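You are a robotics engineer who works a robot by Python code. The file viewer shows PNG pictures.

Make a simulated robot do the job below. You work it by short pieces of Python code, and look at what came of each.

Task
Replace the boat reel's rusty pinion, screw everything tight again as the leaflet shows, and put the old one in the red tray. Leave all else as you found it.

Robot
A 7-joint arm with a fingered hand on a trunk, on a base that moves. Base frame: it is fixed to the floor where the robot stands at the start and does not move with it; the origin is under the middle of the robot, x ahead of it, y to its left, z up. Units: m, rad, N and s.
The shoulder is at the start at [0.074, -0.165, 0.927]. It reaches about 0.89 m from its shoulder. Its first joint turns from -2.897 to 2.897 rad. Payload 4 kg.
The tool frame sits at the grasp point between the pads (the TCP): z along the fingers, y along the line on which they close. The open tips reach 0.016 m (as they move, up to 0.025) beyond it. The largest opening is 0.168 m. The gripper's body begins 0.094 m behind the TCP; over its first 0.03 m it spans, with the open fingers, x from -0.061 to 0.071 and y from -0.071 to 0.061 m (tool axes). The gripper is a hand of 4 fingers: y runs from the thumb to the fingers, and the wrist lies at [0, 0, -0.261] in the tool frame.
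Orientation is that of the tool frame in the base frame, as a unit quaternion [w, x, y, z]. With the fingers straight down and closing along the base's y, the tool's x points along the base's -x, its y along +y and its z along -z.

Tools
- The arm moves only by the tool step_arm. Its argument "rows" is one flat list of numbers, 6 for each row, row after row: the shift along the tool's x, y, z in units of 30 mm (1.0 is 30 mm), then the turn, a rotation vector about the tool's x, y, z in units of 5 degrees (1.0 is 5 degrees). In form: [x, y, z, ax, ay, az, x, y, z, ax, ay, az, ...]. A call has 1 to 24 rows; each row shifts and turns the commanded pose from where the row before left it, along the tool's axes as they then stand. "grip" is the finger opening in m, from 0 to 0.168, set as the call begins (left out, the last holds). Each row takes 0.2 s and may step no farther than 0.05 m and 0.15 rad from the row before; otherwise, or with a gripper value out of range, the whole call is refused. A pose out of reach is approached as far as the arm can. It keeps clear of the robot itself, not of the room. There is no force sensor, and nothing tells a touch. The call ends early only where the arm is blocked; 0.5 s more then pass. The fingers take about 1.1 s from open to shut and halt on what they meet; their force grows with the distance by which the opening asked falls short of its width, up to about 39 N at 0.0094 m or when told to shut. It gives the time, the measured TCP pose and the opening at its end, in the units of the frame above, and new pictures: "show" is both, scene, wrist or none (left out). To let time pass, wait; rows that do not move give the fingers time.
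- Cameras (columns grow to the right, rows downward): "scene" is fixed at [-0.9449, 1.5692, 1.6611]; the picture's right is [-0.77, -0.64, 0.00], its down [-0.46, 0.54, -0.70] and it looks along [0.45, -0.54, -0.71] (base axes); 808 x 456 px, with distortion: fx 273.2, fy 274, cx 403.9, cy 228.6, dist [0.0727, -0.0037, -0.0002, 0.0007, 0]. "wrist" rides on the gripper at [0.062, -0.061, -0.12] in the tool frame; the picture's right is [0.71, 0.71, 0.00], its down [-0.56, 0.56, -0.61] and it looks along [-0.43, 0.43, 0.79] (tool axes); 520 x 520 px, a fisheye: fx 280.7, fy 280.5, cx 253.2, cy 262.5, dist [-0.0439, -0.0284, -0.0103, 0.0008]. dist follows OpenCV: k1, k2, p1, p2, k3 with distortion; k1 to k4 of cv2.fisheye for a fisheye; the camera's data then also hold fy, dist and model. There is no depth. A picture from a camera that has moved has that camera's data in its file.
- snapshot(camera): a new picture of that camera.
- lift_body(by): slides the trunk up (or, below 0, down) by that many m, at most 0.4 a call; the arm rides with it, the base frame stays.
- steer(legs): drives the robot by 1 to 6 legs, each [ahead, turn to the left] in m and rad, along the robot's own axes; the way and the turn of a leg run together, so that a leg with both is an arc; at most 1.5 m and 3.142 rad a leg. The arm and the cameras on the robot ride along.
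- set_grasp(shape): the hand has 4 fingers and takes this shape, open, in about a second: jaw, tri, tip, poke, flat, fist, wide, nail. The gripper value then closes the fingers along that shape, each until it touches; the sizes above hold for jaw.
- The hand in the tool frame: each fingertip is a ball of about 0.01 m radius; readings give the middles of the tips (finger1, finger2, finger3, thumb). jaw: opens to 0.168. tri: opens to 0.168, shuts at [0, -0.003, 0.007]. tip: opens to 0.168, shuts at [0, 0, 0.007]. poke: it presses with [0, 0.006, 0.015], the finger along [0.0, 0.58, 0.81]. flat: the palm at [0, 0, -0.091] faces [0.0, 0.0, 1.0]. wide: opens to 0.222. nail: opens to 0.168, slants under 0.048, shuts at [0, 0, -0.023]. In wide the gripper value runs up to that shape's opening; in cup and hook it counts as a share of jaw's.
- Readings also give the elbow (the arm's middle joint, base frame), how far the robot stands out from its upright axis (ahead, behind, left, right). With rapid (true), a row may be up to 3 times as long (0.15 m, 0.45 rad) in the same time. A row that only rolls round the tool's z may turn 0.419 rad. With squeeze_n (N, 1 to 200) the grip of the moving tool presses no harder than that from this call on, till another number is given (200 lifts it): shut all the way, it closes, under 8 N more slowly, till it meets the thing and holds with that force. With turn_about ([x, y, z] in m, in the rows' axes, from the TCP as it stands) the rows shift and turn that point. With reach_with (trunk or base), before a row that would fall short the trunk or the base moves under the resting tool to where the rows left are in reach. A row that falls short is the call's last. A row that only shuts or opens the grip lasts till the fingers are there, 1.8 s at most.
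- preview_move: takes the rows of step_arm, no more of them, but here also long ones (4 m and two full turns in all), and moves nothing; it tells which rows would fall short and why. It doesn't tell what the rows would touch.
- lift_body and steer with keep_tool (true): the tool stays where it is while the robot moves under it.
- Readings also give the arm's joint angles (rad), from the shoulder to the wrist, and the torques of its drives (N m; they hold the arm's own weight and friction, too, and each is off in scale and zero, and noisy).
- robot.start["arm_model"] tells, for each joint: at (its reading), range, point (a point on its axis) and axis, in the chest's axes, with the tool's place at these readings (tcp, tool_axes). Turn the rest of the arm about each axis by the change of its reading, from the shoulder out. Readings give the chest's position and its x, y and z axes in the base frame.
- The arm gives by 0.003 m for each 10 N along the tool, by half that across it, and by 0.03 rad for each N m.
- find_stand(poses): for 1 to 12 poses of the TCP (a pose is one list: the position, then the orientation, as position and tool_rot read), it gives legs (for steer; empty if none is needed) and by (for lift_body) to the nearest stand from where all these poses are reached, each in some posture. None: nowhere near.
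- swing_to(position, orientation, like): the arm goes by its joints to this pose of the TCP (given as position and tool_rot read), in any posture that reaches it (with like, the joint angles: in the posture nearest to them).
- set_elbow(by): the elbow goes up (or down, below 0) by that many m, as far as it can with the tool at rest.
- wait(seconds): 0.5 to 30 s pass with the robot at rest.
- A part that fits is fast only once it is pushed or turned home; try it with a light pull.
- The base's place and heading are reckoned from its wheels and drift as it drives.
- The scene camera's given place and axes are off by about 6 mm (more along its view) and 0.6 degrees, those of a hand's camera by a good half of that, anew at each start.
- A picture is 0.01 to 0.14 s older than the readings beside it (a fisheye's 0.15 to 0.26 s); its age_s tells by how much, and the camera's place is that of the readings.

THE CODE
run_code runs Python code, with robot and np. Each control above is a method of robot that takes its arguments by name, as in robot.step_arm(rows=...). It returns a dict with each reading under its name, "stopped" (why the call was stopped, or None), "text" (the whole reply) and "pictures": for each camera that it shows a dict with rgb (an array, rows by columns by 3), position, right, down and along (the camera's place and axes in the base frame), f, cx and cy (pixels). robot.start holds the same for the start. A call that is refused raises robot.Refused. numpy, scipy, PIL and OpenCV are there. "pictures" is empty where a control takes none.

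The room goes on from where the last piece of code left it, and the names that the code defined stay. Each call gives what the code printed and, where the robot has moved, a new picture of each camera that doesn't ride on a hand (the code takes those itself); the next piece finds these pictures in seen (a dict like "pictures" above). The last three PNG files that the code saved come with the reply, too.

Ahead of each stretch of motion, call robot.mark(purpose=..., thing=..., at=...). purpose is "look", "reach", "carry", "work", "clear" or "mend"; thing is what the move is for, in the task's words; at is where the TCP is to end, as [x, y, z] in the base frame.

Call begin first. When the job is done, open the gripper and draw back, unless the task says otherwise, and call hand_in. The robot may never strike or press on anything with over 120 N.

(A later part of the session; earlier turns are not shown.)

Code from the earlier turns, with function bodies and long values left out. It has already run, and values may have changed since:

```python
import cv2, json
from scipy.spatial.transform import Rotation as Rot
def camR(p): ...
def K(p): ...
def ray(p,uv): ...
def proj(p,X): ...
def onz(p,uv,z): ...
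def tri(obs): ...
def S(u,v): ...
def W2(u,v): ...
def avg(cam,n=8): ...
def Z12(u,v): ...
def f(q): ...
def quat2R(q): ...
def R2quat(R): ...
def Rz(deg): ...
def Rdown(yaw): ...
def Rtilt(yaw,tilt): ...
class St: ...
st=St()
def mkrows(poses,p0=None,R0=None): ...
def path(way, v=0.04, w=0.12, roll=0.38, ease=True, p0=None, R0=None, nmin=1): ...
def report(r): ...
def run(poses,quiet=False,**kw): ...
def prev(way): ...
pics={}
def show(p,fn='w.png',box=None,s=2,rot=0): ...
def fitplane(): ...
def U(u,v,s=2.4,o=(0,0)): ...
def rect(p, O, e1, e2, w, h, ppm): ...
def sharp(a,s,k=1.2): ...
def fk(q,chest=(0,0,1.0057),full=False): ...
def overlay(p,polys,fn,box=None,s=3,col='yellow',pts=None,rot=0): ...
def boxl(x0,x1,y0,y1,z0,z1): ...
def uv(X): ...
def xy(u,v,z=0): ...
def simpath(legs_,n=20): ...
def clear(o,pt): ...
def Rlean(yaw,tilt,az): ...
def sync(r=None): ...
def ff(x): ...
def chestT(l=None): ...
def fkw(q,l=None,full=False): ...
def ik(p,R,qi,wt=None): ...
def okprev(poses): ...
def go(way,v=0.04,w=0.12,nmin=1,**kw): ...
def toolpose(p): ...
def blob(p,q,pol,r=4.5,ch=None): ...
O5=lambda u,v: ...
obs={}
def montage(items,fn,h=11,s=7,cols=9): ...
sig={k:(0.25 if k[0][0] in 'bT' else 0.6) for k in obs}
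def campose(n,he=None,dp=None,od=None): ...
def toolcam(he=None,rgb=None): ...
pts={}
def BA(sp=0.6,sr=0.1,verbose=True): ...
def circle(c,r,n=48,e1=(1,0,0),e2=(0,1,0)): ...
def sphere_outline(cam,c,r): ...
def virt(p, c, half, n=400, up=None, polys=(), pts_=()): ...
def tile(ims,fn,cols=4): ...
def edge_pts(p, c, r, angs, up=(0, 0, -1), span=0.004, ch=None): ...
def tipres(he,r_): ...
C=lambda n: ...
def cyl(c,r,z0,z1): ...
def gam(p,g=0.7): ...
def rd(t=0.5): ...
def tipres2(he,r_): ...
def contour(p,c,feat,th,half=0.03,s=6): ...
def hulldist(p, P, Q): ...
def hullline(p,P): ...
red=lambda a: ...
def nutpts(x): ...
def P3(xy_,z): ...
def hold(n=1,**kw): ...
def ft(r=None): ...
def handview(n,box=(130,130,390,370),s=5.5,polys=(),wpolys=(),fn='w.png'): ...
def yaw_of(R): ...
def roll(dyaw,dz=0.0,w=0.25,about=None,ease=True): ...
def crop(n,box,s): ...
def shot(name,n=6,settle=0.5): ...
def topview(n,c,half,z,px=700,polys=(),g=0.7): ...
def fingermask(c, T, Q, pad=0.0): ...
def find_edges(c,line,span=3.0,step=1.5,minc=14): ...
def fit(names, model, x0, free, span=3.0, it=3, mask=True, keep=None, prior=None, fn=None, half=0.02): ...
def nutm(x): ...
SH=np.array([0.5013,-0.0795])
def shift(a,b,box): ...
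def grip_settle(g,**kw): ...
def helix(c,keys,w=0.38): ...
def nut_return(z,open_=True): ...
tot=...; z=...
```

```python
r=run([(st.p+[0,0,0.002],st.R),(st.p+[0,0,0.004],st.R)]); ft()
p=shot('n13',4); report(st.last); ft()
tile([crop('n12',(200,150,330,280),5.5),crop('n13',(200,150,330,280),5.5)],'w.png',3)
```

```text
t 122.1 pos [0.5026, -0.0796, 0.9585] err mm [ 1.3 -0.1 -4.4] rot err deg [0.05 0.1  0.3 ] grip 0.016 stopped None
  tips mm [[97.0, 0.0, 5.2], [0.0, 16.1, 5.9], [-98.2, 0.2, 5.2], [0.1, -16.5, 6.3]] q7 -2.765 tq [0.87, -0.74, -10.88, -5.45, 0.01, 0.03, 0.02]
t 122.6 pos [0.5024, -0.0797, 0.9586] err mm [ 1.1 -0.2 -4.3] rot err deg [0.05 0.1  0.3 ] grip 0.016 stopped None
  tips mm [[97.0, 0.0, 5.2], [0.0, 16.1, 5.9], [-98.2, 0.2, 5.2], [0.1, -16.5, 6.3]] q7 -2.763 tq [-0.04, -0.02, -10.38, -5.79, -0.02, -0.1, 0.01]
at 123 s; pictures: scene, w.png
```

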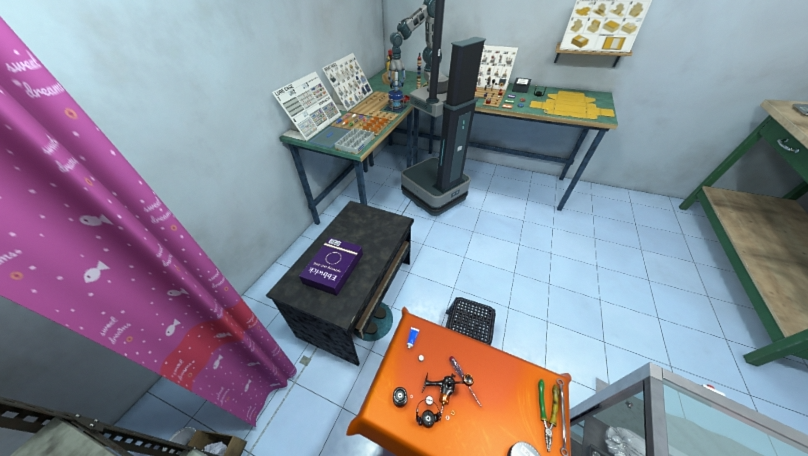

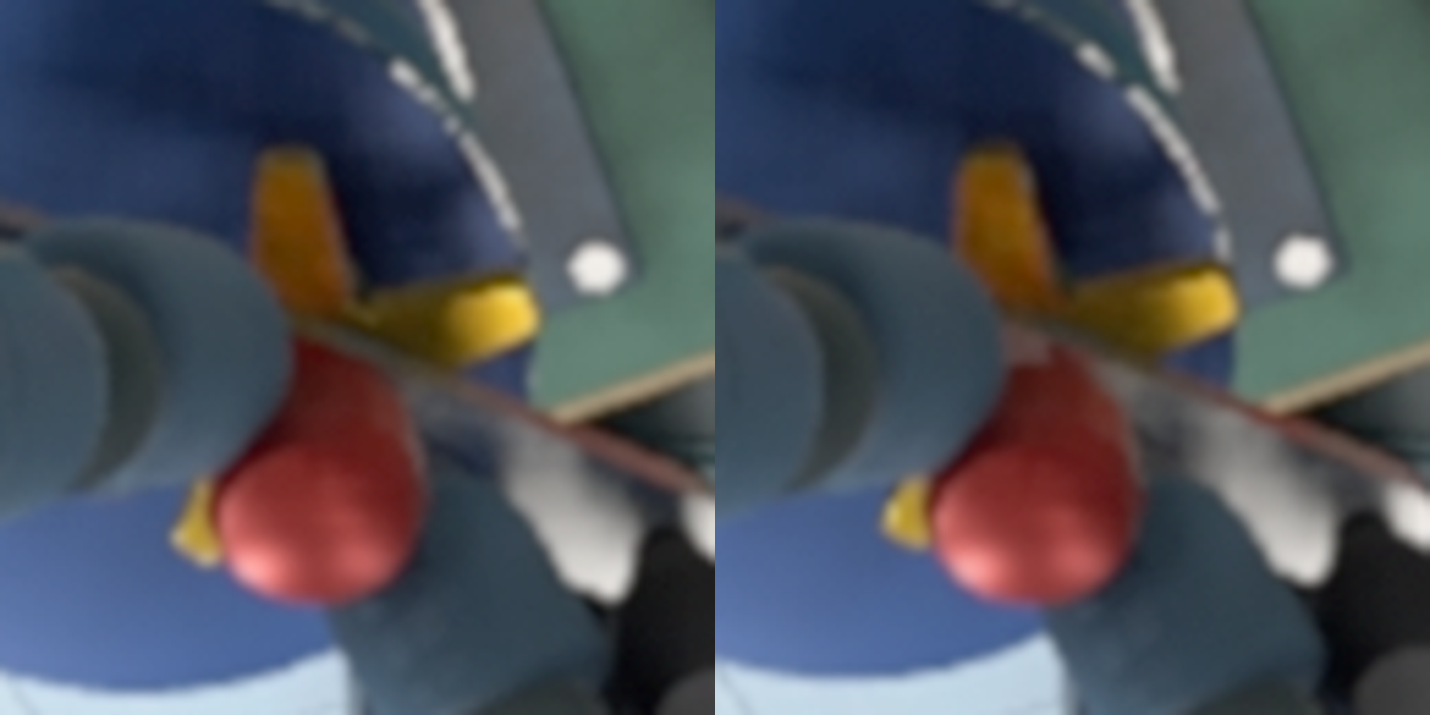

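```python
print(st.last['text'])
print(robot.preview_move(rows=[0,0,0,0,0,0])['text'])
c=C('n13'); print(c['tcp'],np.array(st.last['fingertips'])@c['Rt'].T+c['tcp'], np.array(st.last['fingertips'])@st.R.T+st.p)
tile([topview('c2',(0.66,-0.04),0.2,0.806,760),topview('c1',(0.70,-0.1),0.2,0.806,760)],'w.png',2)
```

```text
clock: 122.6
position: [0.5024, -0.0797, 0.9586]
tool_rot: [0.0, 0.9, -0.436, -0.001]
grip_width: 0.016
shape: tip
fingertips: [[0.097, 0.0, 0.0052], [0.0, 0.0161, 0.0059], [-0.0982, 0.0002, 0.0052], [0.0001, -0.0165, 0.0063]]
joint angles: [0.433, -1.667, -0.047, 2.293, -0.002, 0.895, -2.763]
joint torques: [-0.04, -0.02, -10.38, -5.79, -0.02, -0.1, 0.01]
elbow: [0.3801, -0.2949, 1.3716]
trunk travel left (down, up): [-0.59, 0.0]
robot x, y, heading: [0.1705, -0.2026, -0.192]
stands out: [0.415, 0.262, 0.267, 0.267]
chest position: [0.173, -0.2057, 1.1065]
chest axes: [[0.982, -0.1889, 0.0], [0.1889, 0.982, -0.0001], [0.0, 0.0001, 1.0]]
every row is in reach
fingertips at the last pose, as now bent (base frame): [[0.562, -0.156, 0.954], [0.489, -0.09, 0.953], [0.44, -0.003, 0.954], [0.514, -0.069, 0.953]]
[ 0.5019 -0.0801  0.9586] [[ 0.5619 -0.1563  0.9531]
 [ 0.4893 -0.0901  0.9527]
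 [ 0.441  -0.0031  0.9537]
 [ 0.5149 -0.07    0.9523]] [[ 0.561  -0.1559  0.9577]
 [ 0.4886 -0.0894  0.957 ]
 [ 0.4407 -0.0022  0.9577]
 [ 0.5144 -0.0694  0.9566]]
at 123 s; pictures: scene, w.png
```

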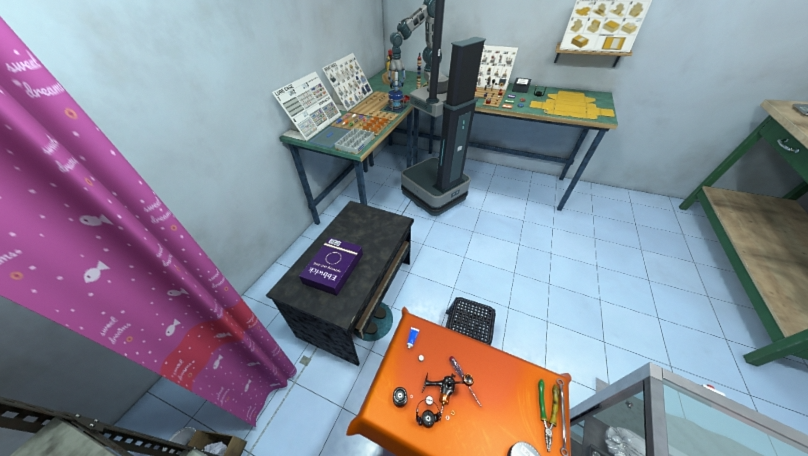

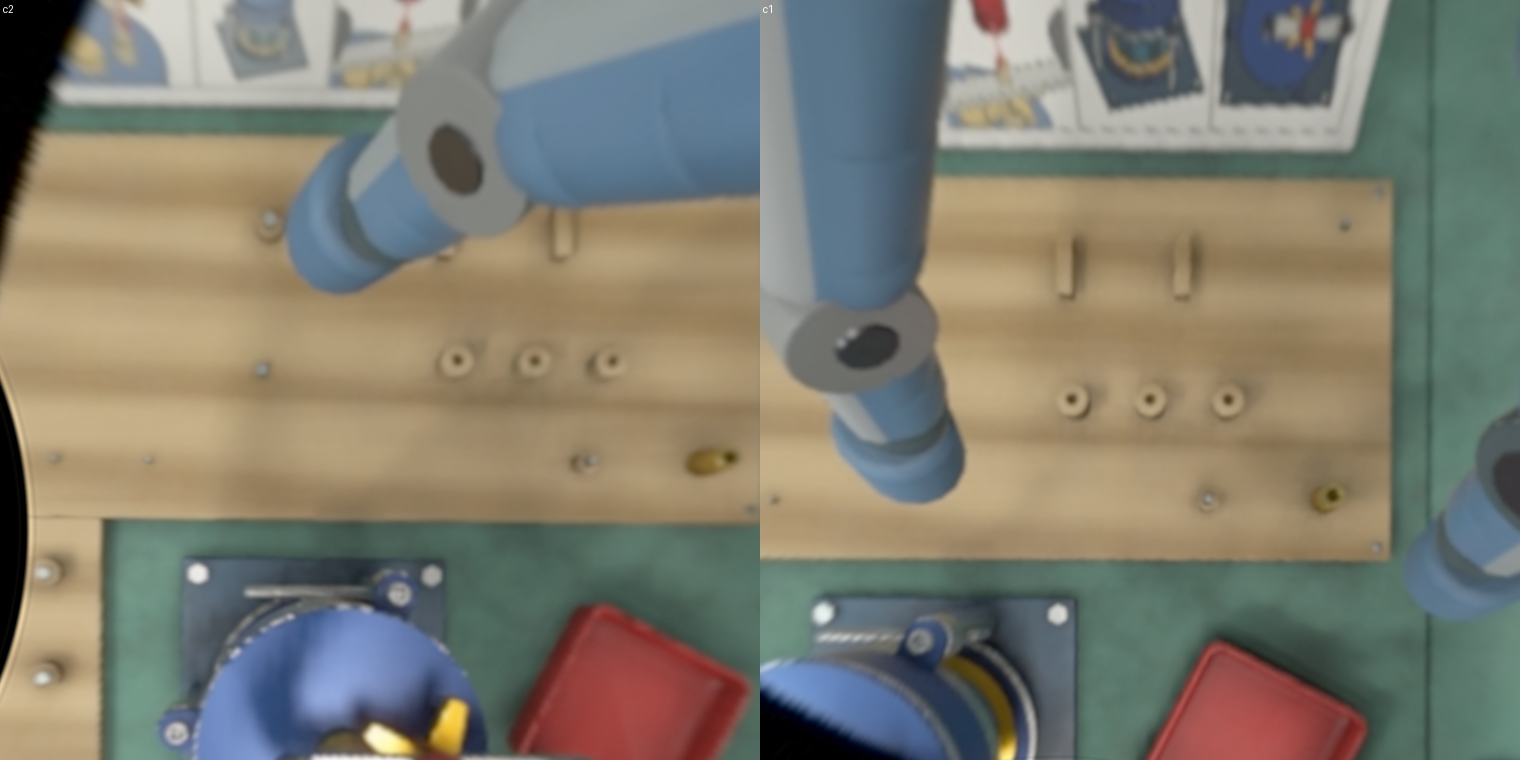

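```python
import re
def aim(verbose=True):
    t=robot.preview_move(rows=[0,0,0,0,0,0])['text']; T=np.array(json.loads(t[t.index('[['):t.index(']]')+2])); f=np.array(st.last['fingertips'])
    p=(T-f@st.R.T).mean(0); d=p-st.p
    if verbose: print('  aim-tracked mm',np.round(d*1000,1))
    if np.abs(d).max()>0.0009: st.p=p
    return d
aim()
X,res=tri([(C('c1'),U(353,288)),(C('c2'),U(653,651)),(C('n1'),U(1154,938,5.5,(130,130)))]); print('corner',X,uv(X),res)
X,res=tri([(C('c1'),U(370,296)),(C('c2'),U(665,643)),(C('n1'),U(1181,912,5.5,(130,130)))]); print('screw',X,uv(X),res)
X,res=tri([(C('c1'),U(484,647)),(C('c0'),W2(309,242)),(C('a1'),U(348,540))]); print('far corner',X,uv(X),res)
X,res=tri([(C('c2'),U(646,53)),(C('c3'),U(378,141)),(C('a1'),U(846,314)),(C('c1'),U(1078,218))]); print('inner corner',X,uv(X),res)
for k in pts: print(k,uv(pts[k]))
```

```text
aim-tracked mm [ 0.1 -0.2 -3.8]
corner [ 0.6473 -0.2509  0.811 ] [ 0.5442 -0.4311  0.811 ] [array([ 0.3, -0.4]), array([0.7, 0.3]), array([-0.5, -0. ])]
screw [ 0.6524 -0.2436  0.8092] [ 0.5512 -0.4257  0.8092] [array([0.3, 0.1]), array([ 0.5, -0.2]), array([-0.7,  0.5])]
far corner [ 0.8382 -0.1955  0.8085] [ 0.7429 -0.4346  0.8085] [array([-0.3, -0.1]), array([-0.2, -0. ]), array([0.3, 0.1])]
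inner corner [0.5465 0.0768 0.8083] [ 0.5447 -0.0882  0.8083] [array([-1.8, -0.3]), array([-0.6, -0.3]), array([-0.9,  0. ]), array([0.2, 0.8])]
P1 [ 0.6218 -0.1716  0.8116]
T1 [ 0.624  -0.3476  0.8202]
T2 [ 0.6241 -0.3085  0.8202]
T3 [ 0.6243 -0.2695  0.8203]
boltBL [ 0.5167 -0.1377  0.8089]
boltBR [ 0.5158 -0.26    0.8087]
boltFL [ 0.3945 -0.1369  0.8087]
boltFR [ 0.394  -0.259   0.8076]
pg1 [ 0.5743 -0.3377  0.8193]
pg2 [ 0.6944 -0.1755  0.8201]
pgA [ 0.4095 -0.0599  0.8108]
pgB [ 0.4644 -0.0608  0.8191]
pgR [ 0.7195 -0.41    0.8093]
sB [ 0.5108 -0.2248  0.8832]
sF [ 0.3989 -0.2245  0.8817]
sL [ 0.4548 -0.1358  0.8813]
at 123 s; pictures: scene
```

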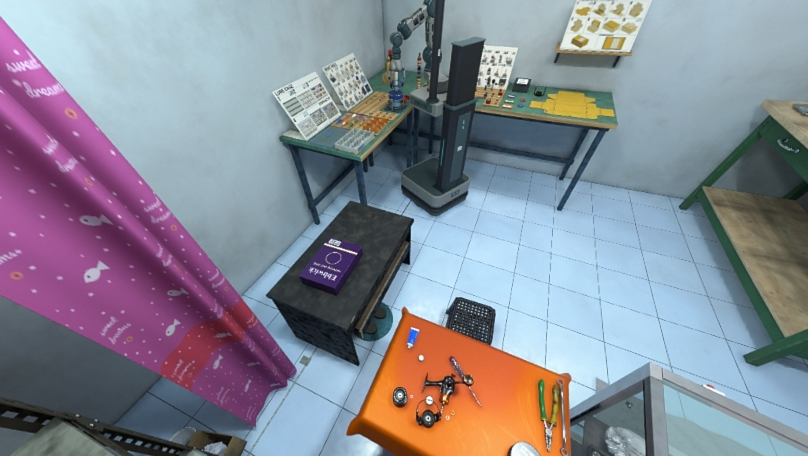

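```python
ZB=0.809
def ypath(keys,v=0.04,w=0.145,ease=True):
    # keys: (point, yaw) with the hand straight down; yaw unwrapped from st.yaw
    P=[(st.p.copy(),st.yaw)]+[(np.array(a,float),b) for a,b,*c in keys]; vs=[(c[0] if c else v) for a,b,*c in keys]
    L=[max(np.linalg.norm(b[0]-a[0])/vv,abs(np.radians(b[1]-a[1]))/w,1e-6) for a,b,vv in zip(P[:-1],P[1:],vs)]
    cum=np.r_[0,np.cumsum(L)]; T=cum[-1]
    if ease and T>2: n=int(np.ceil(T+1.1)); wts=np.ones(n); wts[0]=0.5; wts[-1]=0.4
    else: n=int(np.ceil(T-1e-6)) or 1; wts=np.ones(n)
    out=[]
    for s in np.cumsum(wts)/wts.sum()*T:
        out.append((np.array([np.interp(s,cum,[p[0][k] for p in P]) for k in range(3)]),Rdown(np.interp(s,cum,[p[1] for p in P]))))
    return out
def prevall(poses):
    sub=poses if len(poses)<=24 else [poses[i] for i in np.unique(np.linspace(0,len(poses)-1,24).round().astype(int))]
    t=robot.preview_move(rows=mkrows(sub))['text']
    if not t.startswith('every row'): print('PREVIEW',t); raise RuntimeError('not in reach')
def mv(keys,v=0.04,w=0.145,ease=True,check=True,**kw):
    aim(False); ps_=ypath(keys,v,w,ease)
    if check: prevall(ps_)
    r=run(ps_,**kw); st.yaw=keys[-1][1]
    if 'out of reach' in r['text'] or 'short by' in r['text']: print(r['text'])
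    return r
st.yaw=128.0; print(yaw_of(st.R))
NUTP=xy(0.655,-0.405)
robot.mark(purpose='carry',thing='the red crank nut, to the parts board',at=[float(NUTP[0]),float(NUTP[1]),0.825])
r=mv([(P3(st.p,0.975),128,0.008),(P3(st.p,0.995),118,0.02),(P3(0.5*(st.p+NUTP),0.99),30),(P3(NUTP,0.90),-55),(P3(NUTP,0.845),-72.8,0.025)]); ft()
p=shot('n14',6); report(st.last)
c=C('n14'); g=c['tcp']
x=fit(['n14'],lambda x:nutm([x[0],x[1],x[2],x[2]+0.0135,0.010]),[g[0],g[1],g[2]-0.013],[0,1,2],span=4,prior=[0.001,0.001,0.003]); print(np.round((x-g)@c['Rt']*1000,1))
tile([handview('n14',(60,60,460,360),2.4),fit.ims[0]],'w.png',2)
```

```text
128.0
t 129.2 pos [0.745, -0.1916, 0.8435] err mm [-0.5  1.6 -1.5] rot err deg [-0.18  0.14  0.53] grip 0.016 stopped None
  tips mm [[97.0, 0.0, 5.2], [0.0, 16.1, 5.9], [-98.2, 0.2, 5.2], [-0.8, -16.0, 5.5]] q7 0.014 tq [-0.23, 0.61, -21.01, -5.12, -0.15, 0.09, 0.05]
t 129.7 pos [0.7452, -0.1917, 0.8437] err mm [-0.3  1.5 -1.3] rot err deg [0.07 0.09 0.78] grip 0.016 stopped None
[ 1.6 -1.9 10.3]
at 130 s; pictures: scene, w.png
```

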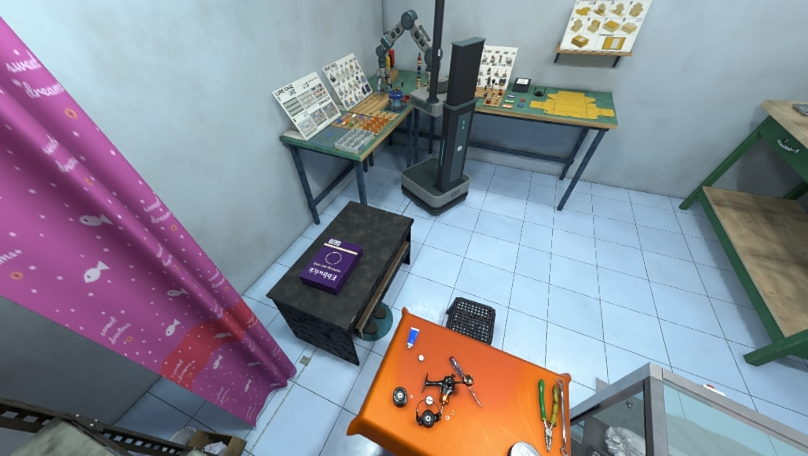

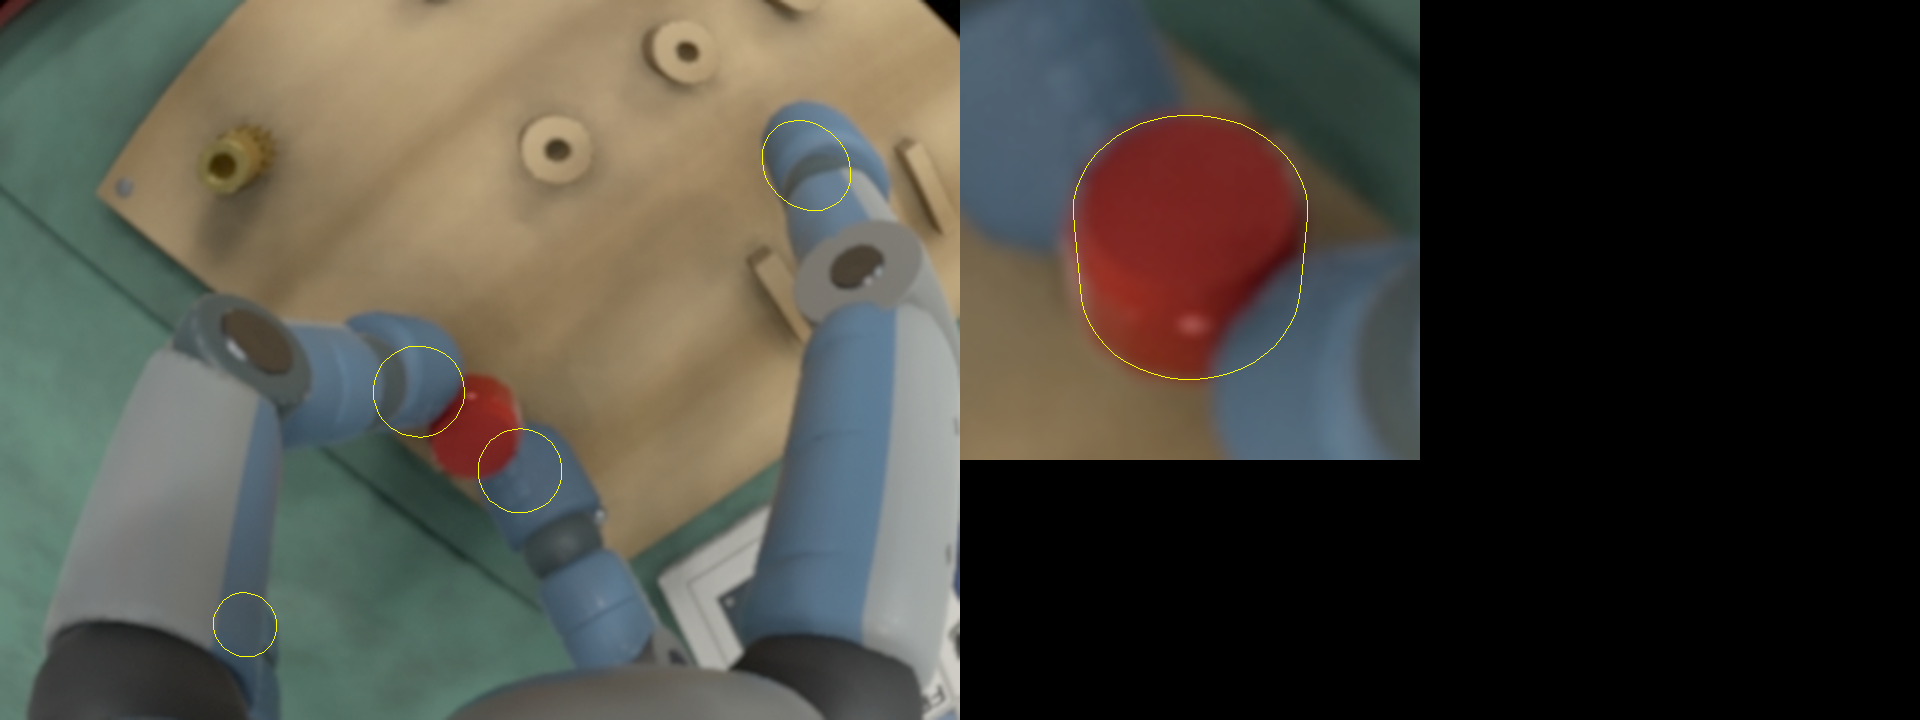

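```python
def resyncR():
    Rm=quat2R(st.last['tool_rot'])
    if Rot.from_matrix(Rm@st.R.T).magnitude()>np.radians(0.4): st.R=Rm
resyncR(); aim()
r=mv([(P3(NUTP,0.830),-72.8,0.008),(P3(NUTP,0.8245),-72.8,0.003)]); ft()
p=shot('n15',6); report(st.last); ft()
robot.mark(purpose='clear',thing='the red crank nut',at=[float(NUTP[0]),float(NUTP[1]),0.86])
r=hold(grip=0.045); ft()
p=shot('n16',6); report(st.last); ft()
tile([handview('n15',(60,60,460,360),1.9),handview('n16',(60,60,460,360),1.9)],'w.png',2)
```

```text
aim-tracked mm [ 1.1  2.4 -1. ]
t 130.9 pos [0.7438, -0.1941, 0.8247] err mm [-1.7 -0.9  0.2] rot err deg [ 0.    0.   -0.11] grip 0.0162 stopped None
  tips mm [[97.0, 0.0, 5.2], [0.0, 16.1, 5.9], [-98.2, 0.2, 5.2], [0.4, -17.3, 6.0]] q7 0.024 tq [-1.36, -1.24, -20.22, -4.0, -0.26, 0.05, 0.0]
t 131.4 pos [0.7437, -0.1939, 0.8247] err mm [-1.8 -0.7  0.2] rot err deg [ 0.    0.   -0.11] grip 0.0162 stopped None
  tips mm [[97.0, 0.0, 5.2], [0.0, 16.1, 5.9], [-98.2, 0.2, 5.2], [0.4, -17.3, 6.0]] q7 0.024 tq [-0.6, -0.75, -19.88, -4.46, -0.34, 0.07, -0.02]
t 133.2 pos [0.7449, -0.1929, 0.8244] err mm [-0.6  0.3 -0.1] rot err deg [-0.12  0.23 -0.11] grip 0.0425 stopped None
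  tips mm [[117.7, -0.4, -8.2], [0.6, 20.6, 2.9], [-119.5, -0.6, -8.1], [-0.4, -25.2, 3.9]] q7 0.024 tq [0.12, 0.11, -21.34, -4.9, -0.03, 0.02, 0.0]
t 133.7 pos [0.7457, -0.1916, 0.8263] err mm [0.2 1.6 1.8] rot err deg [-0.18  0.14 -0.11] grip 0.0457 stopped None
  tips mm [[124.6, -0.3, -13.7], [-0.4, 31.1, 5.9], [-124.1, 0.2, -13.4], [0.3, -31.6, 6.5]] q7 0.024 tq [0.52, -0.17, -19.62, -4.08, -0.08, 0.01, 0.0]
at 134 s; pictures: scene, w.png
```

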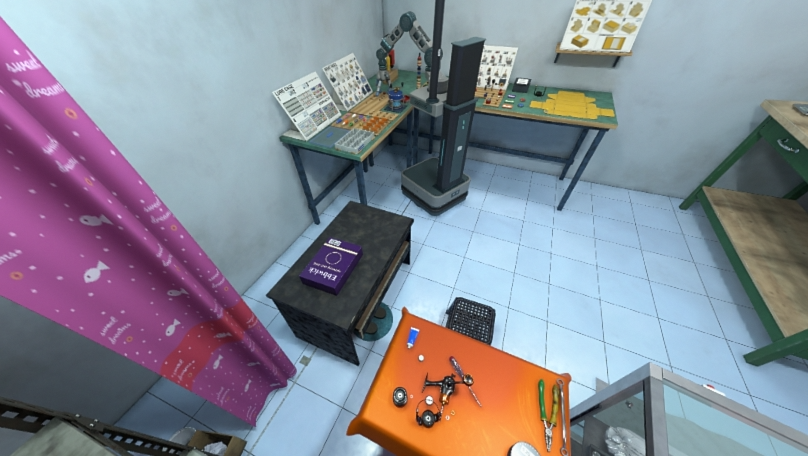

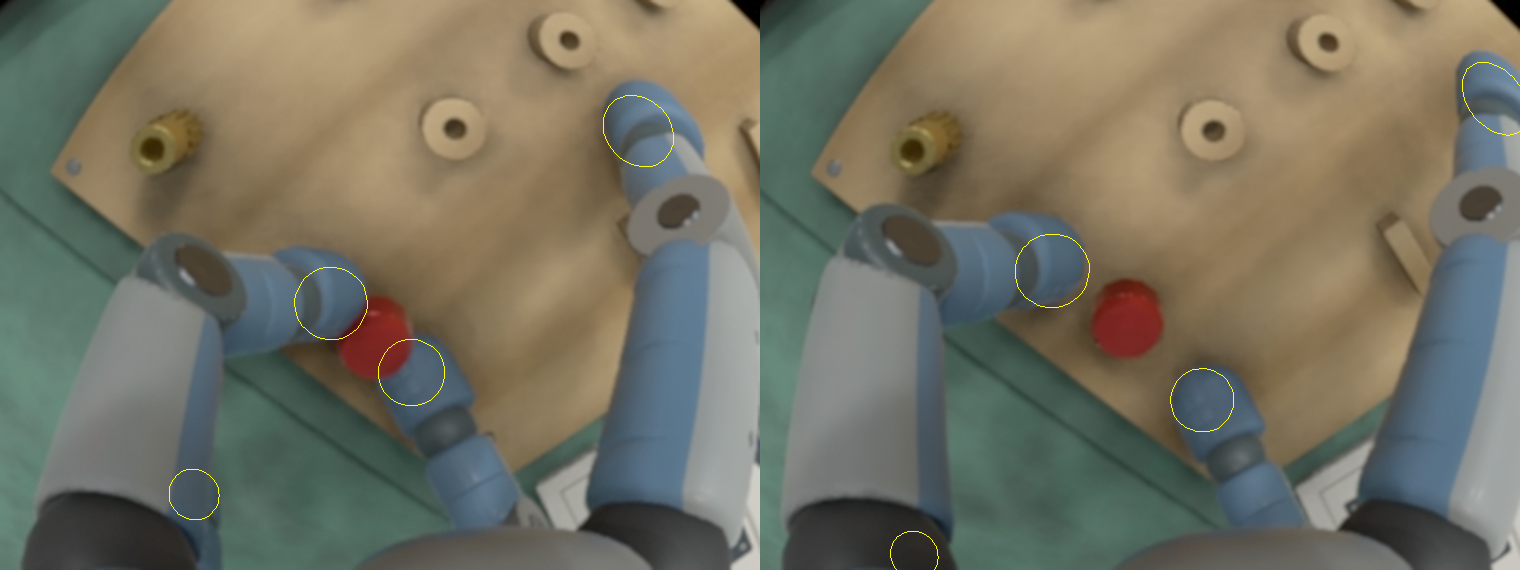

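```python
robot.mark(purpose='reach',thing='the crank',at=[0.5013,-0.0795,0.961])
aim()
# bar direction from the last picture at the reel
c=C('n13'); tile([topview('n13',SH,0.06,0.9355,700)],'w2.png')
r=mv([(P3(NUTP,0.86),-72.8,0.02)],quiet=True,ease=False)
r=mv([(P3(NUTP*0.8+0.2*P3(SH,0),0.96),-62),(P3(NUTP*0.45+0.55*P3(SH,0),1.0),-48),(P3(SH,1.0),-35)],grip=0.135); ft()
p=shot('h1',6); report(st.last)
tile([handview('h1',(60,60,460,360),1.9),topview('h1',SH,0.06,0.955,700)],'w.png',2)
```

```text
aim-tracked mm [-0.  -0.4 -0.7]
t 136.9 pos [0.5008, -0.0798, 0.9986] err mm [-0.5 -0.3 -1.4] rot err deg [ 0.12 -0.4  -0.38] grip 0.1342 stopped None
  tips mm [[124.6, -0.3, -13.7], [0.4, 76.7, 7.5], [-124.1, 0.2, -13.4], [-0.5, -76.8, 6.9]] q7 0.096 tq [0.47, 0.75, -8.46, -6.19, -0.11, 0.07, -0.04]
t 137.4 pos [0.5013, -0.08, 0.9985] err mm [ 0.  -0.5 -1.5] rot err deg [ 0.11 -0.03 -0.28] grip 0.1342 stopped None
at 137 s; pictures: scene, w2.png, w.png
```

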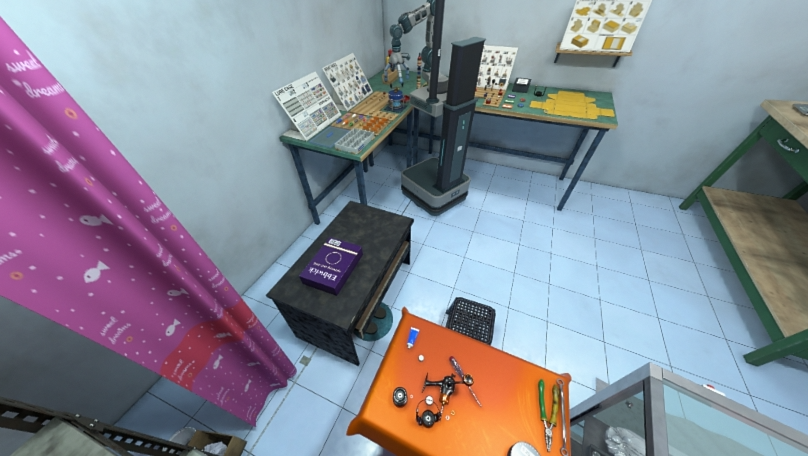

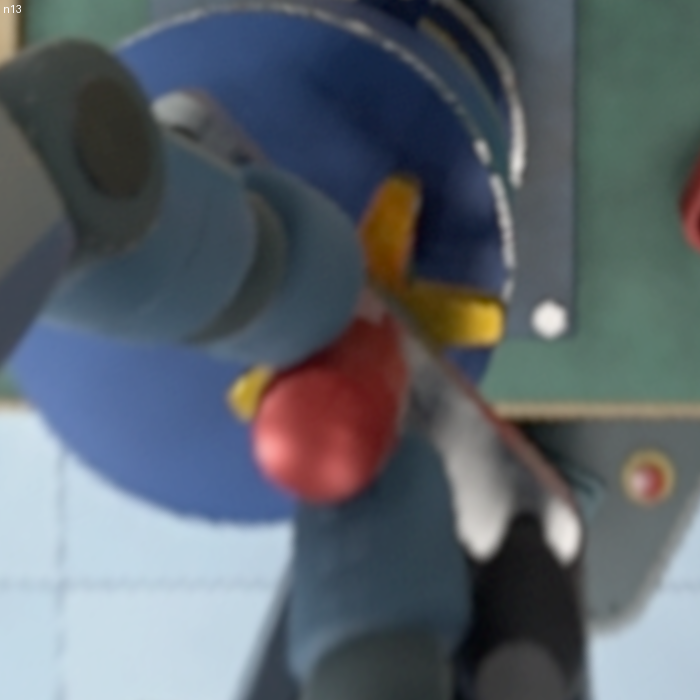

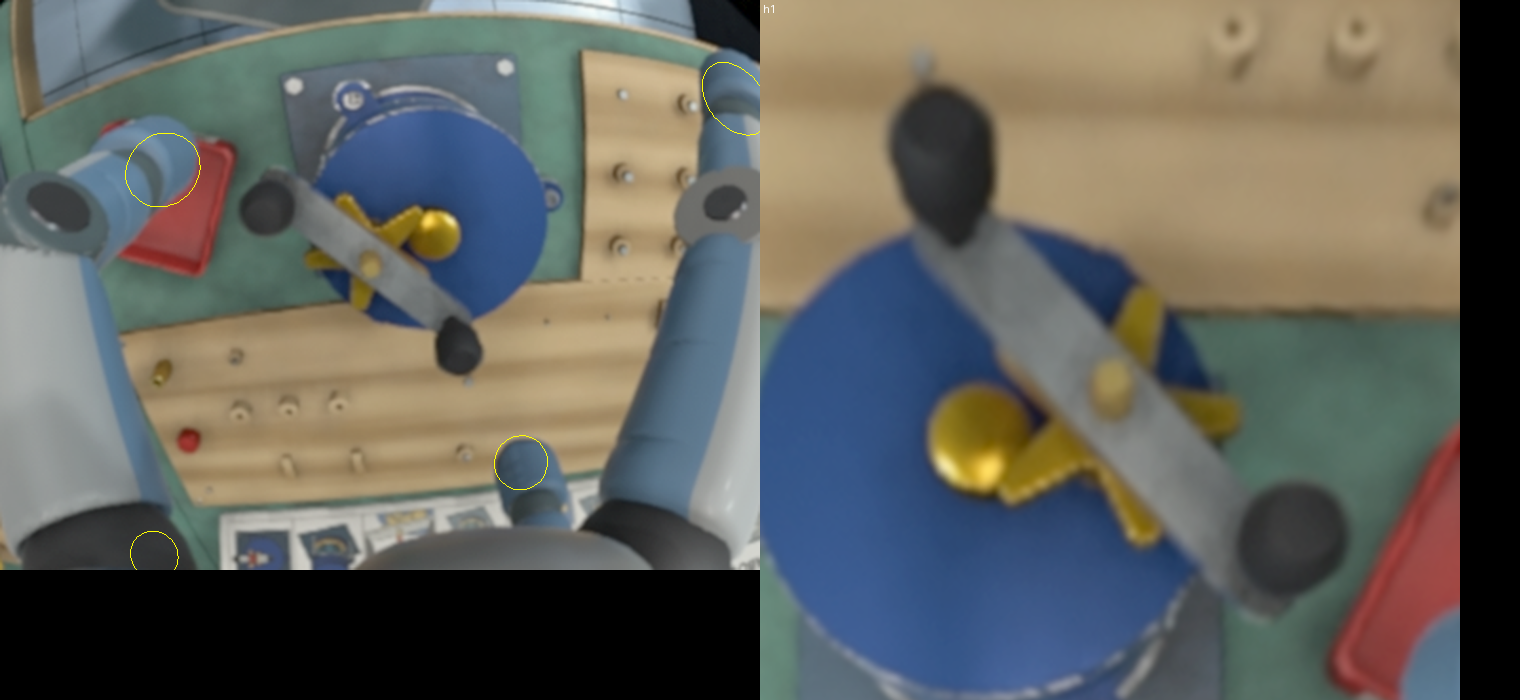

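```python
def addobs(n,keys,r_scale=1.0,fn=None):
    items=[]
    for k in keys:
        c=C(n); q=proj(c,pts[k]); L=np.linalg.norm(pts[k]-c['position'])
        if k.startswith('bolt'): r_=0.0075/L*280; pol=1
        elif k[0]=='T': r_=0.0045/L*280; pol=-1
        else: continue
        for i in range(3): q=blob(pics[n],q,pol,max(r_,4.5))
        obs[k,n]=q; sig[k,n]=0.25; items.append((k+' '+n,pics[n],q))
    return items
it=addobs('h1',['boltFR','boltFL','T1','T2','T3'])+addobs('n14',['T1','T2'])+addobs('n15',['T1','T2'])+addobs('n16',['T1','T2'])+addobs('n6',['boltFR','boltFL'])+addobs('n7',['boltBR','boltFR'])+addobs('n9',['boltBR','boltFR'])+addobs('n11',['boltBR','boltFR'])+addobs('n13',['boltBR','boltFR'])
montage(it,'m.png')
for n in('c0','c1','c2','c3','a1','b1','start','n1'):
    p=pics[n]; tp,Rt=toolpose(p); l=p['last']
    p['tp']=(0.35*tp+0.65*np.array(l['position']),Rot.from_matrix(np.array([Rt,quat2R(l['tool_rot'])])).mean().as_matrix())
BA(sp=0.6,sr=0.1)
```

```text
cost 53.0 302 he [-3.43  1.07 -1.41 -0.46 -0.04  0.18] sd [0.51 0.47 0.5  0.11 0.11 0.08] od [-0.81 -0.67  0.03]
a1 [-1.36 -0.21 -0.44 -0.02  0.16  0.04]
b1 [ 0.87 -0.24  0.41 -0.01 -0.05 -0.03]
c0 [-1.    0.62 -0.21  0.05  0.06 -0.04]
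c1 [ 1.21 -0.01  0.12  0.01 -0.07 -0.08]
c2 [ 0.08 -0.58  0.06 -0.11 -0.01 -0.02]
c3 [ 1.14  0.34 -0.37  0.06 -0.03  0.28]
h1 [ 0.18 -0.12  0.21 -0.   -0.03 -0.12]
n11 [-0.14  0.1  -0.    0.01  0.01 -0.  ]
n13 [-0.53 -0.09 -0.36  0.    0.02 -0.01]
n14 [ 0.26  0.37  0.26  0.01  0.   -0.02]
n15 [ 0.97  0.38  0.39  0.01  0.01 -0.03]
n16 [-0.56 -0.72 -0.34 -0.01 -0.01  0.03]
n6 [-0.65 -0.31 -0.02 -0.02  0.04 -0.01]
n7 [-0.57  0.34  0.12  0.02  0.04  0.02]
n9 [ 0.06 -0.38  0.08 -0.03 -0.   -0.01]
start [ 0.2   0.48  0.08  0.05 -0.02  0.05]
P1 [0.6455 0.0199 0.8121] [0.64 0.69 1.55] res 0.3
T1 [ 0.6992 -0.1472  0.8205] [0.47 0.3  1.14] res 0.17
T2 [ 0.6879 -0.1099  0.8202] [0.37 0.28 0.94] res 0.34
T3 [ 0.6766 -0.0726  0.8205] [0.38 0.3  0.98] res 0.19
boltBL [0.5354 0.0214 0.8091] [0.4  0.49 1.43] res 0.21
boltBR [ 0.5706 -0.0954  0.8087] [0.25 0.24 1.04] res 0.34
boltFL [ 0.4185 -0.0137  0.8084] [0.44 0.44 1.04] res 0.12
boltFR [ 0.4539 -0.1308  0.8084] [0.34 0.31 0.88] res 0.19
pg1 [ 0.6489 -0.1524  0.8194] [0.68 0.63 2.1 ] res 0.46
pg2 [0.7158 0.0376 0.8203] [0.87 0.93 1.65] res 0.62
pgA [0.4099 0.0645 0.8101] [1.22 1.23 2.67] res 0.03
pgB [0.4628 0.0797 0.8187] [0.86 1.27 2.55] res 0.03
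pgR [ 0.8081 -0.1786  0.8101] [3.44 1.01 5.56] res 0.23
sB [ 0.5553 -0.0633  0.8834] [0.44 0.39 1.32] res 0.3
sF [ 0.4487 -0.0963  0.8818] [0.86 0.69 1.8 ] res 0.1
sL [0.4758 0.005  0.8813] [0.61 0.57 1.58] res 0.39
at 137 s; pictures: m.png
```

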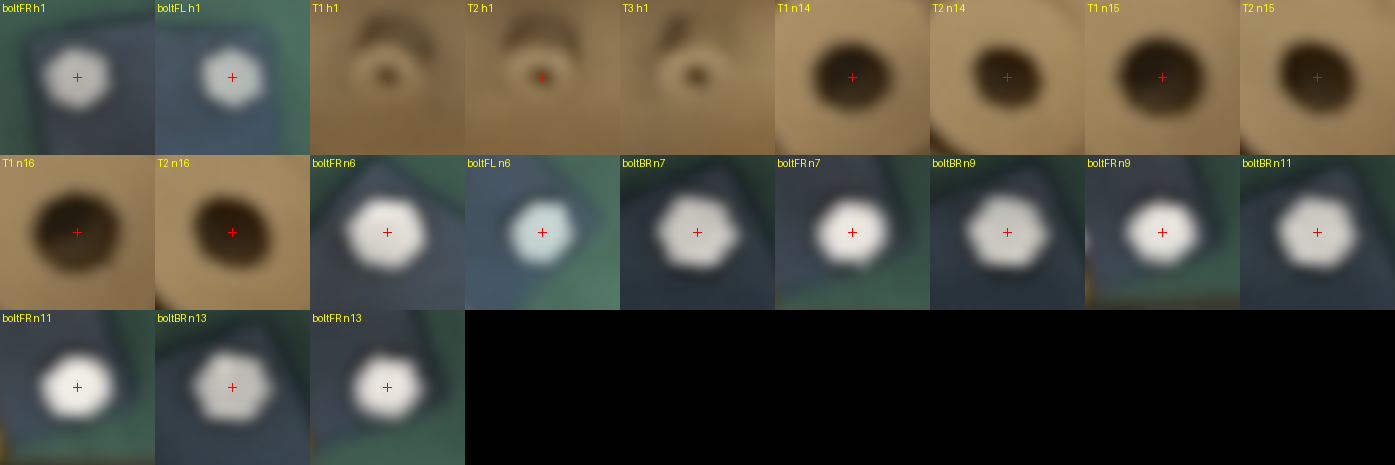

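```python
def revol(c,prof,n=32): return np.concatenate([circle((c[0],c[1],c[2]+z),r,n) for r,z in prof])
# x: cx,cy,z(bar top),azimuth,arm,r,zwide,ztop,rtop
def knobs(x):
    d=np.array([np.cos(x[3]),np.sin(x[3]),0]); c=np.array(x[:3])
    return [revol(c+s*x[4]*d,[(0.0035,0.001),(x[5]*0.9,x[6]-0.006),(x[5],x[6]-0.002),(x[5],x[6]+0.002),(x[8],x[7])]) for s in(1,-1)]
hx=np.array([0.5013,-0.0795,0.9355,np.radians(106.5),0.0445,0.009,0.019,0.0275,0.005])
hx=fit(['c3','n1','a1'],knobs,hx,[0,1,3,4,5,6,7,8],span=3,prior=[1e-2,1e-2,1,1e-2,1e-2,3e-3,3e-3,2e-3],half=0.06); print(hx,np.degrees(hx[3]),fit.rms); ims=fit.ims
h1=hx.copy(); h1[3]=np.radians(59); h1=fit(['h1'],knobs,h1,[0,1,2,3],span=5,half=0.06); print(h1[:3],np.degrees(h1[3]),fit.rms); ims+=fit.ims
shaftm=lambda x:[revol((x[0],x[1],0),[(x[3],0.9355),(x[3],x[2])])]
sx=fit(['h1'],shaftm,[0.5015,-0.0795,0.943,0.0035],[0,1,2,3],half=0.015,prior=[2e-3,2e-3,5e-3,1e-3]); print(sx); ims+=fit.ims
ims.append(virt(gam(C('n14')),onz(C('n14'),U(235,160,2.4,(60,60)),0.82),0.02,460))
tile(ims,'w.png',3)
```

```text
[ 0.5015 -0.0797  0.9355  1.8575  0.0447  0.0091  0.0203  0.028   0.0048] 106.42432910515784 0.5075314290781421
[ 0.503  -0.0801  0.935 ] 58.89884566427644 0.24531569030078515
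[ 0.5015 -0.08    0.9467  0.0031]
at 137 s; pictures: w.png
```

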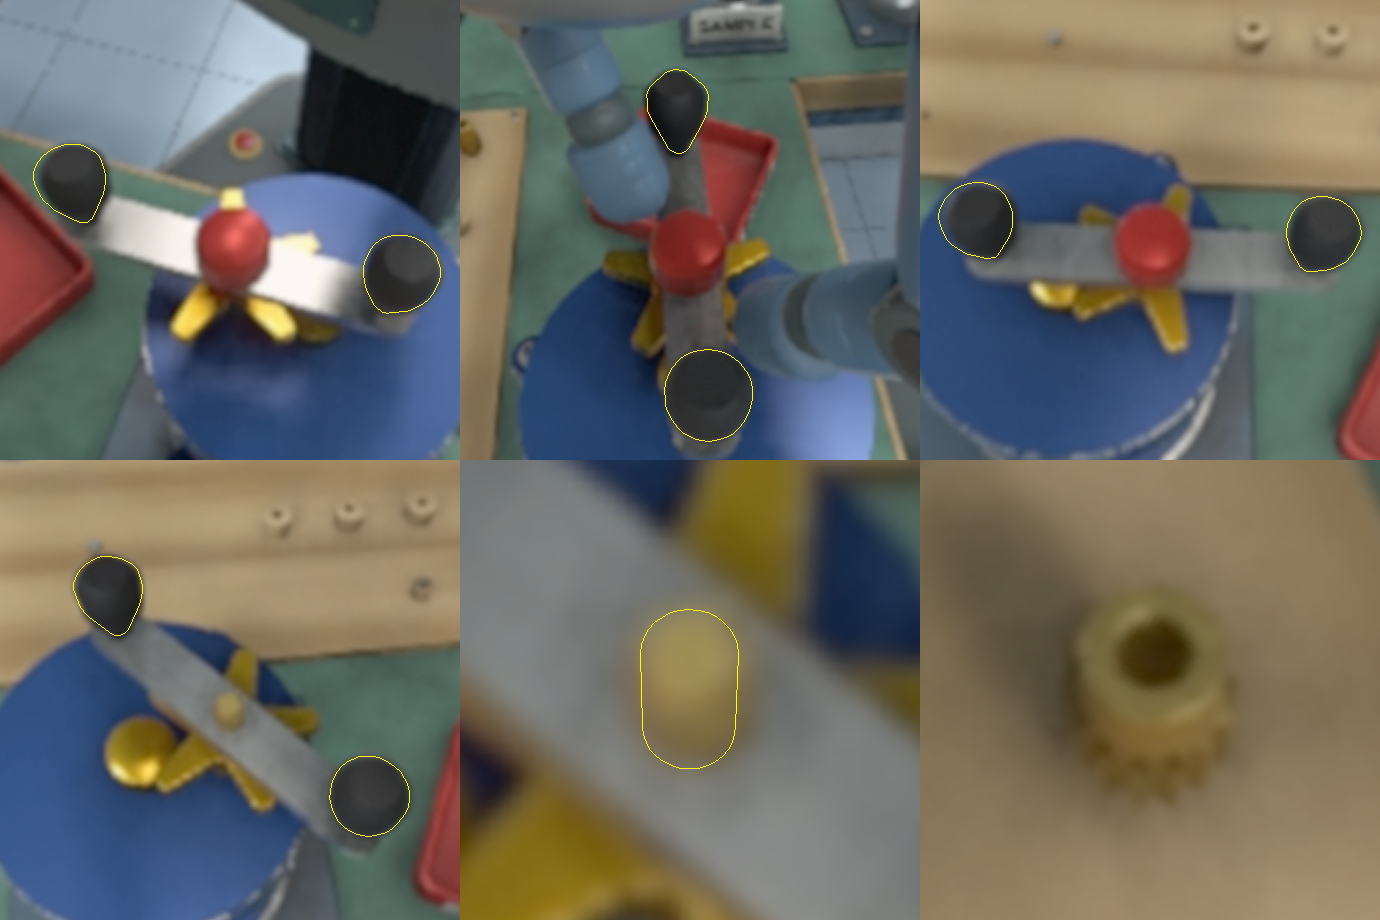

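```python
SH=np.array([0.5016,-0.0797]); resyncR()
r=mv([(P3((0.502,-0.0798),0.975),-31.1,0.015),(P3((0.502,-0.0798),0.962),-31.1,0.008)]); ft()
r=hold(grip=0.095,squeeze_n=14); ft()
p=shot('h2',4); report(st.last); ft()
robot.mark(purpose='carry',thing='the crank, to the parts board',at=[float(x) for x in xy(0.668,-0.228,0.839)])
r=mv([(st.p+[0,0,0.014],-31.1,0.004),(st.p+[0,0,0.03],-31.1,0.008)]); ft()
p=shot('h3',6); report(st.last)
tile([handview('h2',(60,60,460,360),1.9),handview('h3',(60,60,460,360),1.9)],'w.png',2)
```

```text
t 138.7 pos [0.5016, -0.0805, 0.9618] err mm [-0.4 -0.7 -0.2] rot err deg [ 0.    0.   -0.11] grip 0.1342 stopped None
  tips mm [[124.6, -0.3, -13.7], [0.4, 76.7, 7.5], [-124.1, 0.2, -13.4], [-0.5, -76.8, 6.9]] q7 0.023 tq [0.61, 0.1, -9.73, -5.59, -0.01, -0.02, -0.02]
t 140.1 pos [0.5016, -0.0807, 0.9618] err mm [-0.4 -0.9 -0.2] rot err deg [ 0.    0.   -0.11] grip 0.1003 stopped None
  tips mm [[112.4, 0.2, -2.7], [0.1, 60.8, 7.0], [-112.9, -0.3, -3.2], [0.0, -59.3, 5.1]] q7 0.023 tq [0.07, 0.11, -9.53, -5.82, -0.07, 0.0, 0.01]
t 140.6 pos [0.5016, -0.0807, 0.9618] err mm [-0.4 -0.9 -0.2] rot err deg [ 0.    0.   -0.11] grip 0.0999 stopped None
  tips mm [[102.6, 0.0, 2.9], [0.1, 60.8, 7.0], [-106.4, -0.6, 0.6], [0.0, -59.3, 5.1]] q7 0.023 tq [0.03, 0.17, -9.83, -5.59, -0.06, 0.0, 0.01]
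t 142.3 pos [0.5031, -0.0784, 0.9922] err mm [1.1 1.4 0.2] rot err deg [ 0.11 -0.03 -0.11] grip 0.0998 stopped None
  tips mm [[96.7, 0.3, 5.6], [0.1, 60.8, 7.0], [-99.6, 0.2, 4.8], [0.0, -59.3, 5.1]] q7 0.023 tq [-0.44, 0.57, -8.77, -6.39, -0.12, 0.06, -0.04]
t 142.8 pos [0.5031, -0.0785, 0.992] err mm [1.1 1.3 0. ] rot err deg [ 0.    0.   -0.11] grip 0.0998 stopped None
at 143 s; pictures: scene, w.png
```

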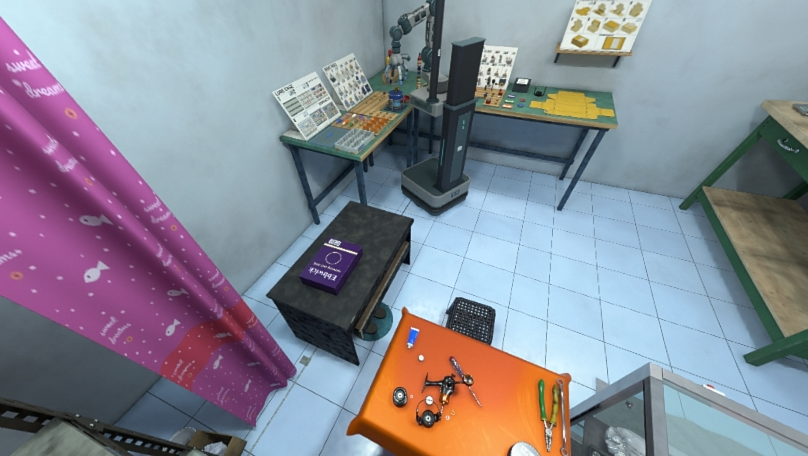

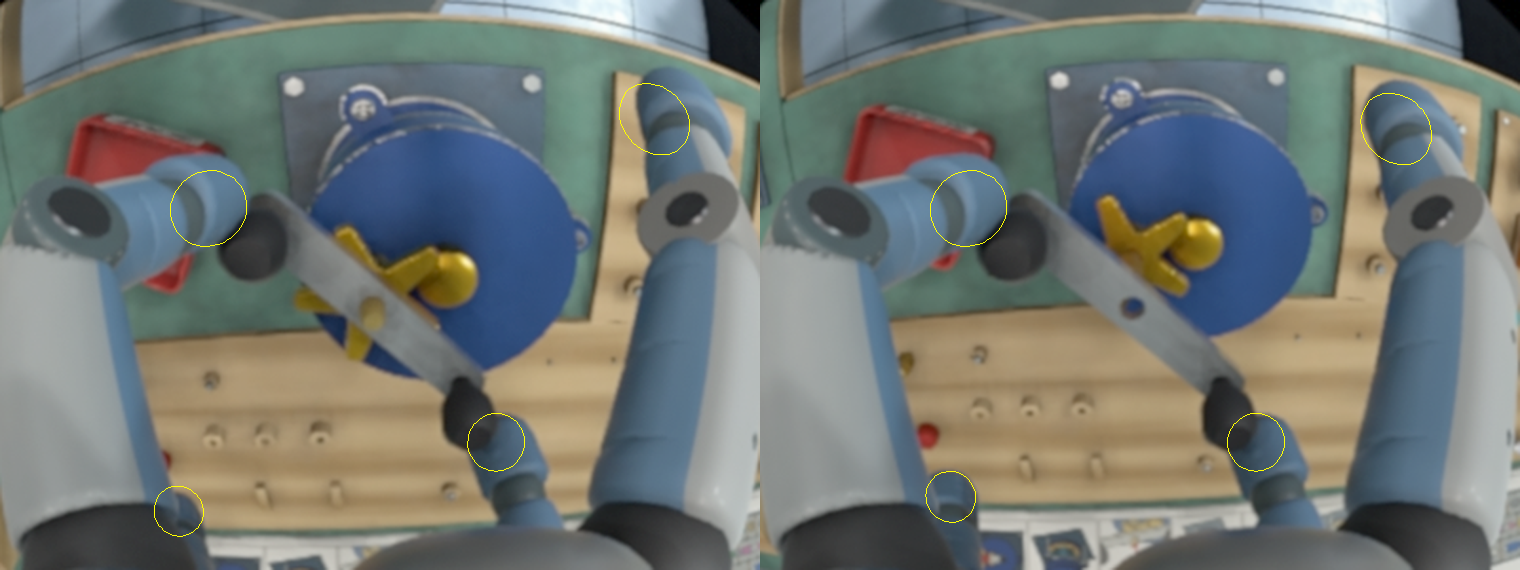

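```python
HP=xy(0.658,-0.228)
robot.mark(purpose='carry',thing='the crank, to the parts board',at=[float(HP[0]),float(HP[1]),0.8385])
r=mv([(P3(0.25*st.p+0.75*HP,0.985),-60),(P3(HP,0.93),-72.8),(P3(HP,0.855),-72.8,0.03),(P3(HP,0.8385),-72.8,0.005)]); ft()
p=shot('h4',4); report(st.last)
robot.mark(purpose='clear',thing='the crank',at=[float(HP[0]),float(HP[1]),0.89])
r=hold(grip=0.128); ft()
p=shot('h5',6); report(st.last); ft()
tile([handview('h4',(60,60,460,360),1.9),handview('h5',(60,60,460,360),1.9)],'w.png',2)
```

```text
t 145.9 pos [0.6954, -0.0213, 0.8393] err mm [-0.6  1.9  0.8] rot err deg [ 0.    0.   -0.05] grip 0.1002 stopped None
  tips mm [[96.7, 0.3, 5.6], [0.1, 60.8, 7.0], [-99.6, 0.2, 4.8], [0.0, -59.3, 5.1]] q7 0.4 tq [-0.23, 0.45, -21.79, -5.16, -0.05, -0.02, 0.0]
t 146.4 pos [0.6954, -0.0213, 0.8395] err mm [-0.6  1.9  1. ] rot err deg [ 0.    0.   -0.05] grip 0.1002 stopped None
t 147.9 pos [0.6954, -0.0213, 0.8397] err mm [-0.6  1.9  1.2] rot err deg [ 0.    0.   -0.05] grip 0.129 stopped None
  tips mm [[123.5, -0.7, -12.5], [0.1, 74.6, 7.1], [-123.6, 0.3, -11.3], [0.3, -74.4, 7.4]] q7 0.4 tq [-0.09, 0.16, -21.34, -4.96, -0.07, 0.01, -0.02]
t 148.4 pos [0.6954, -0.0213, 0.8397] err mm [-0.6  1.9  1.2] rot err deg [ 0.    0.   -0.05] grip 0.129 stopped None
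  tips mm [[123.6, -0.5, -13.1], [0.1, 74.6, 7.1], [-124.2, 0.2, -12.3], [0.3, -74.4, 7.4]] q7 0.4 tq [0.17, -0.11, -21.48, -4.95, -0.08, 0.01, -0.03]
at 148 s; pictures: scene, w.png
```

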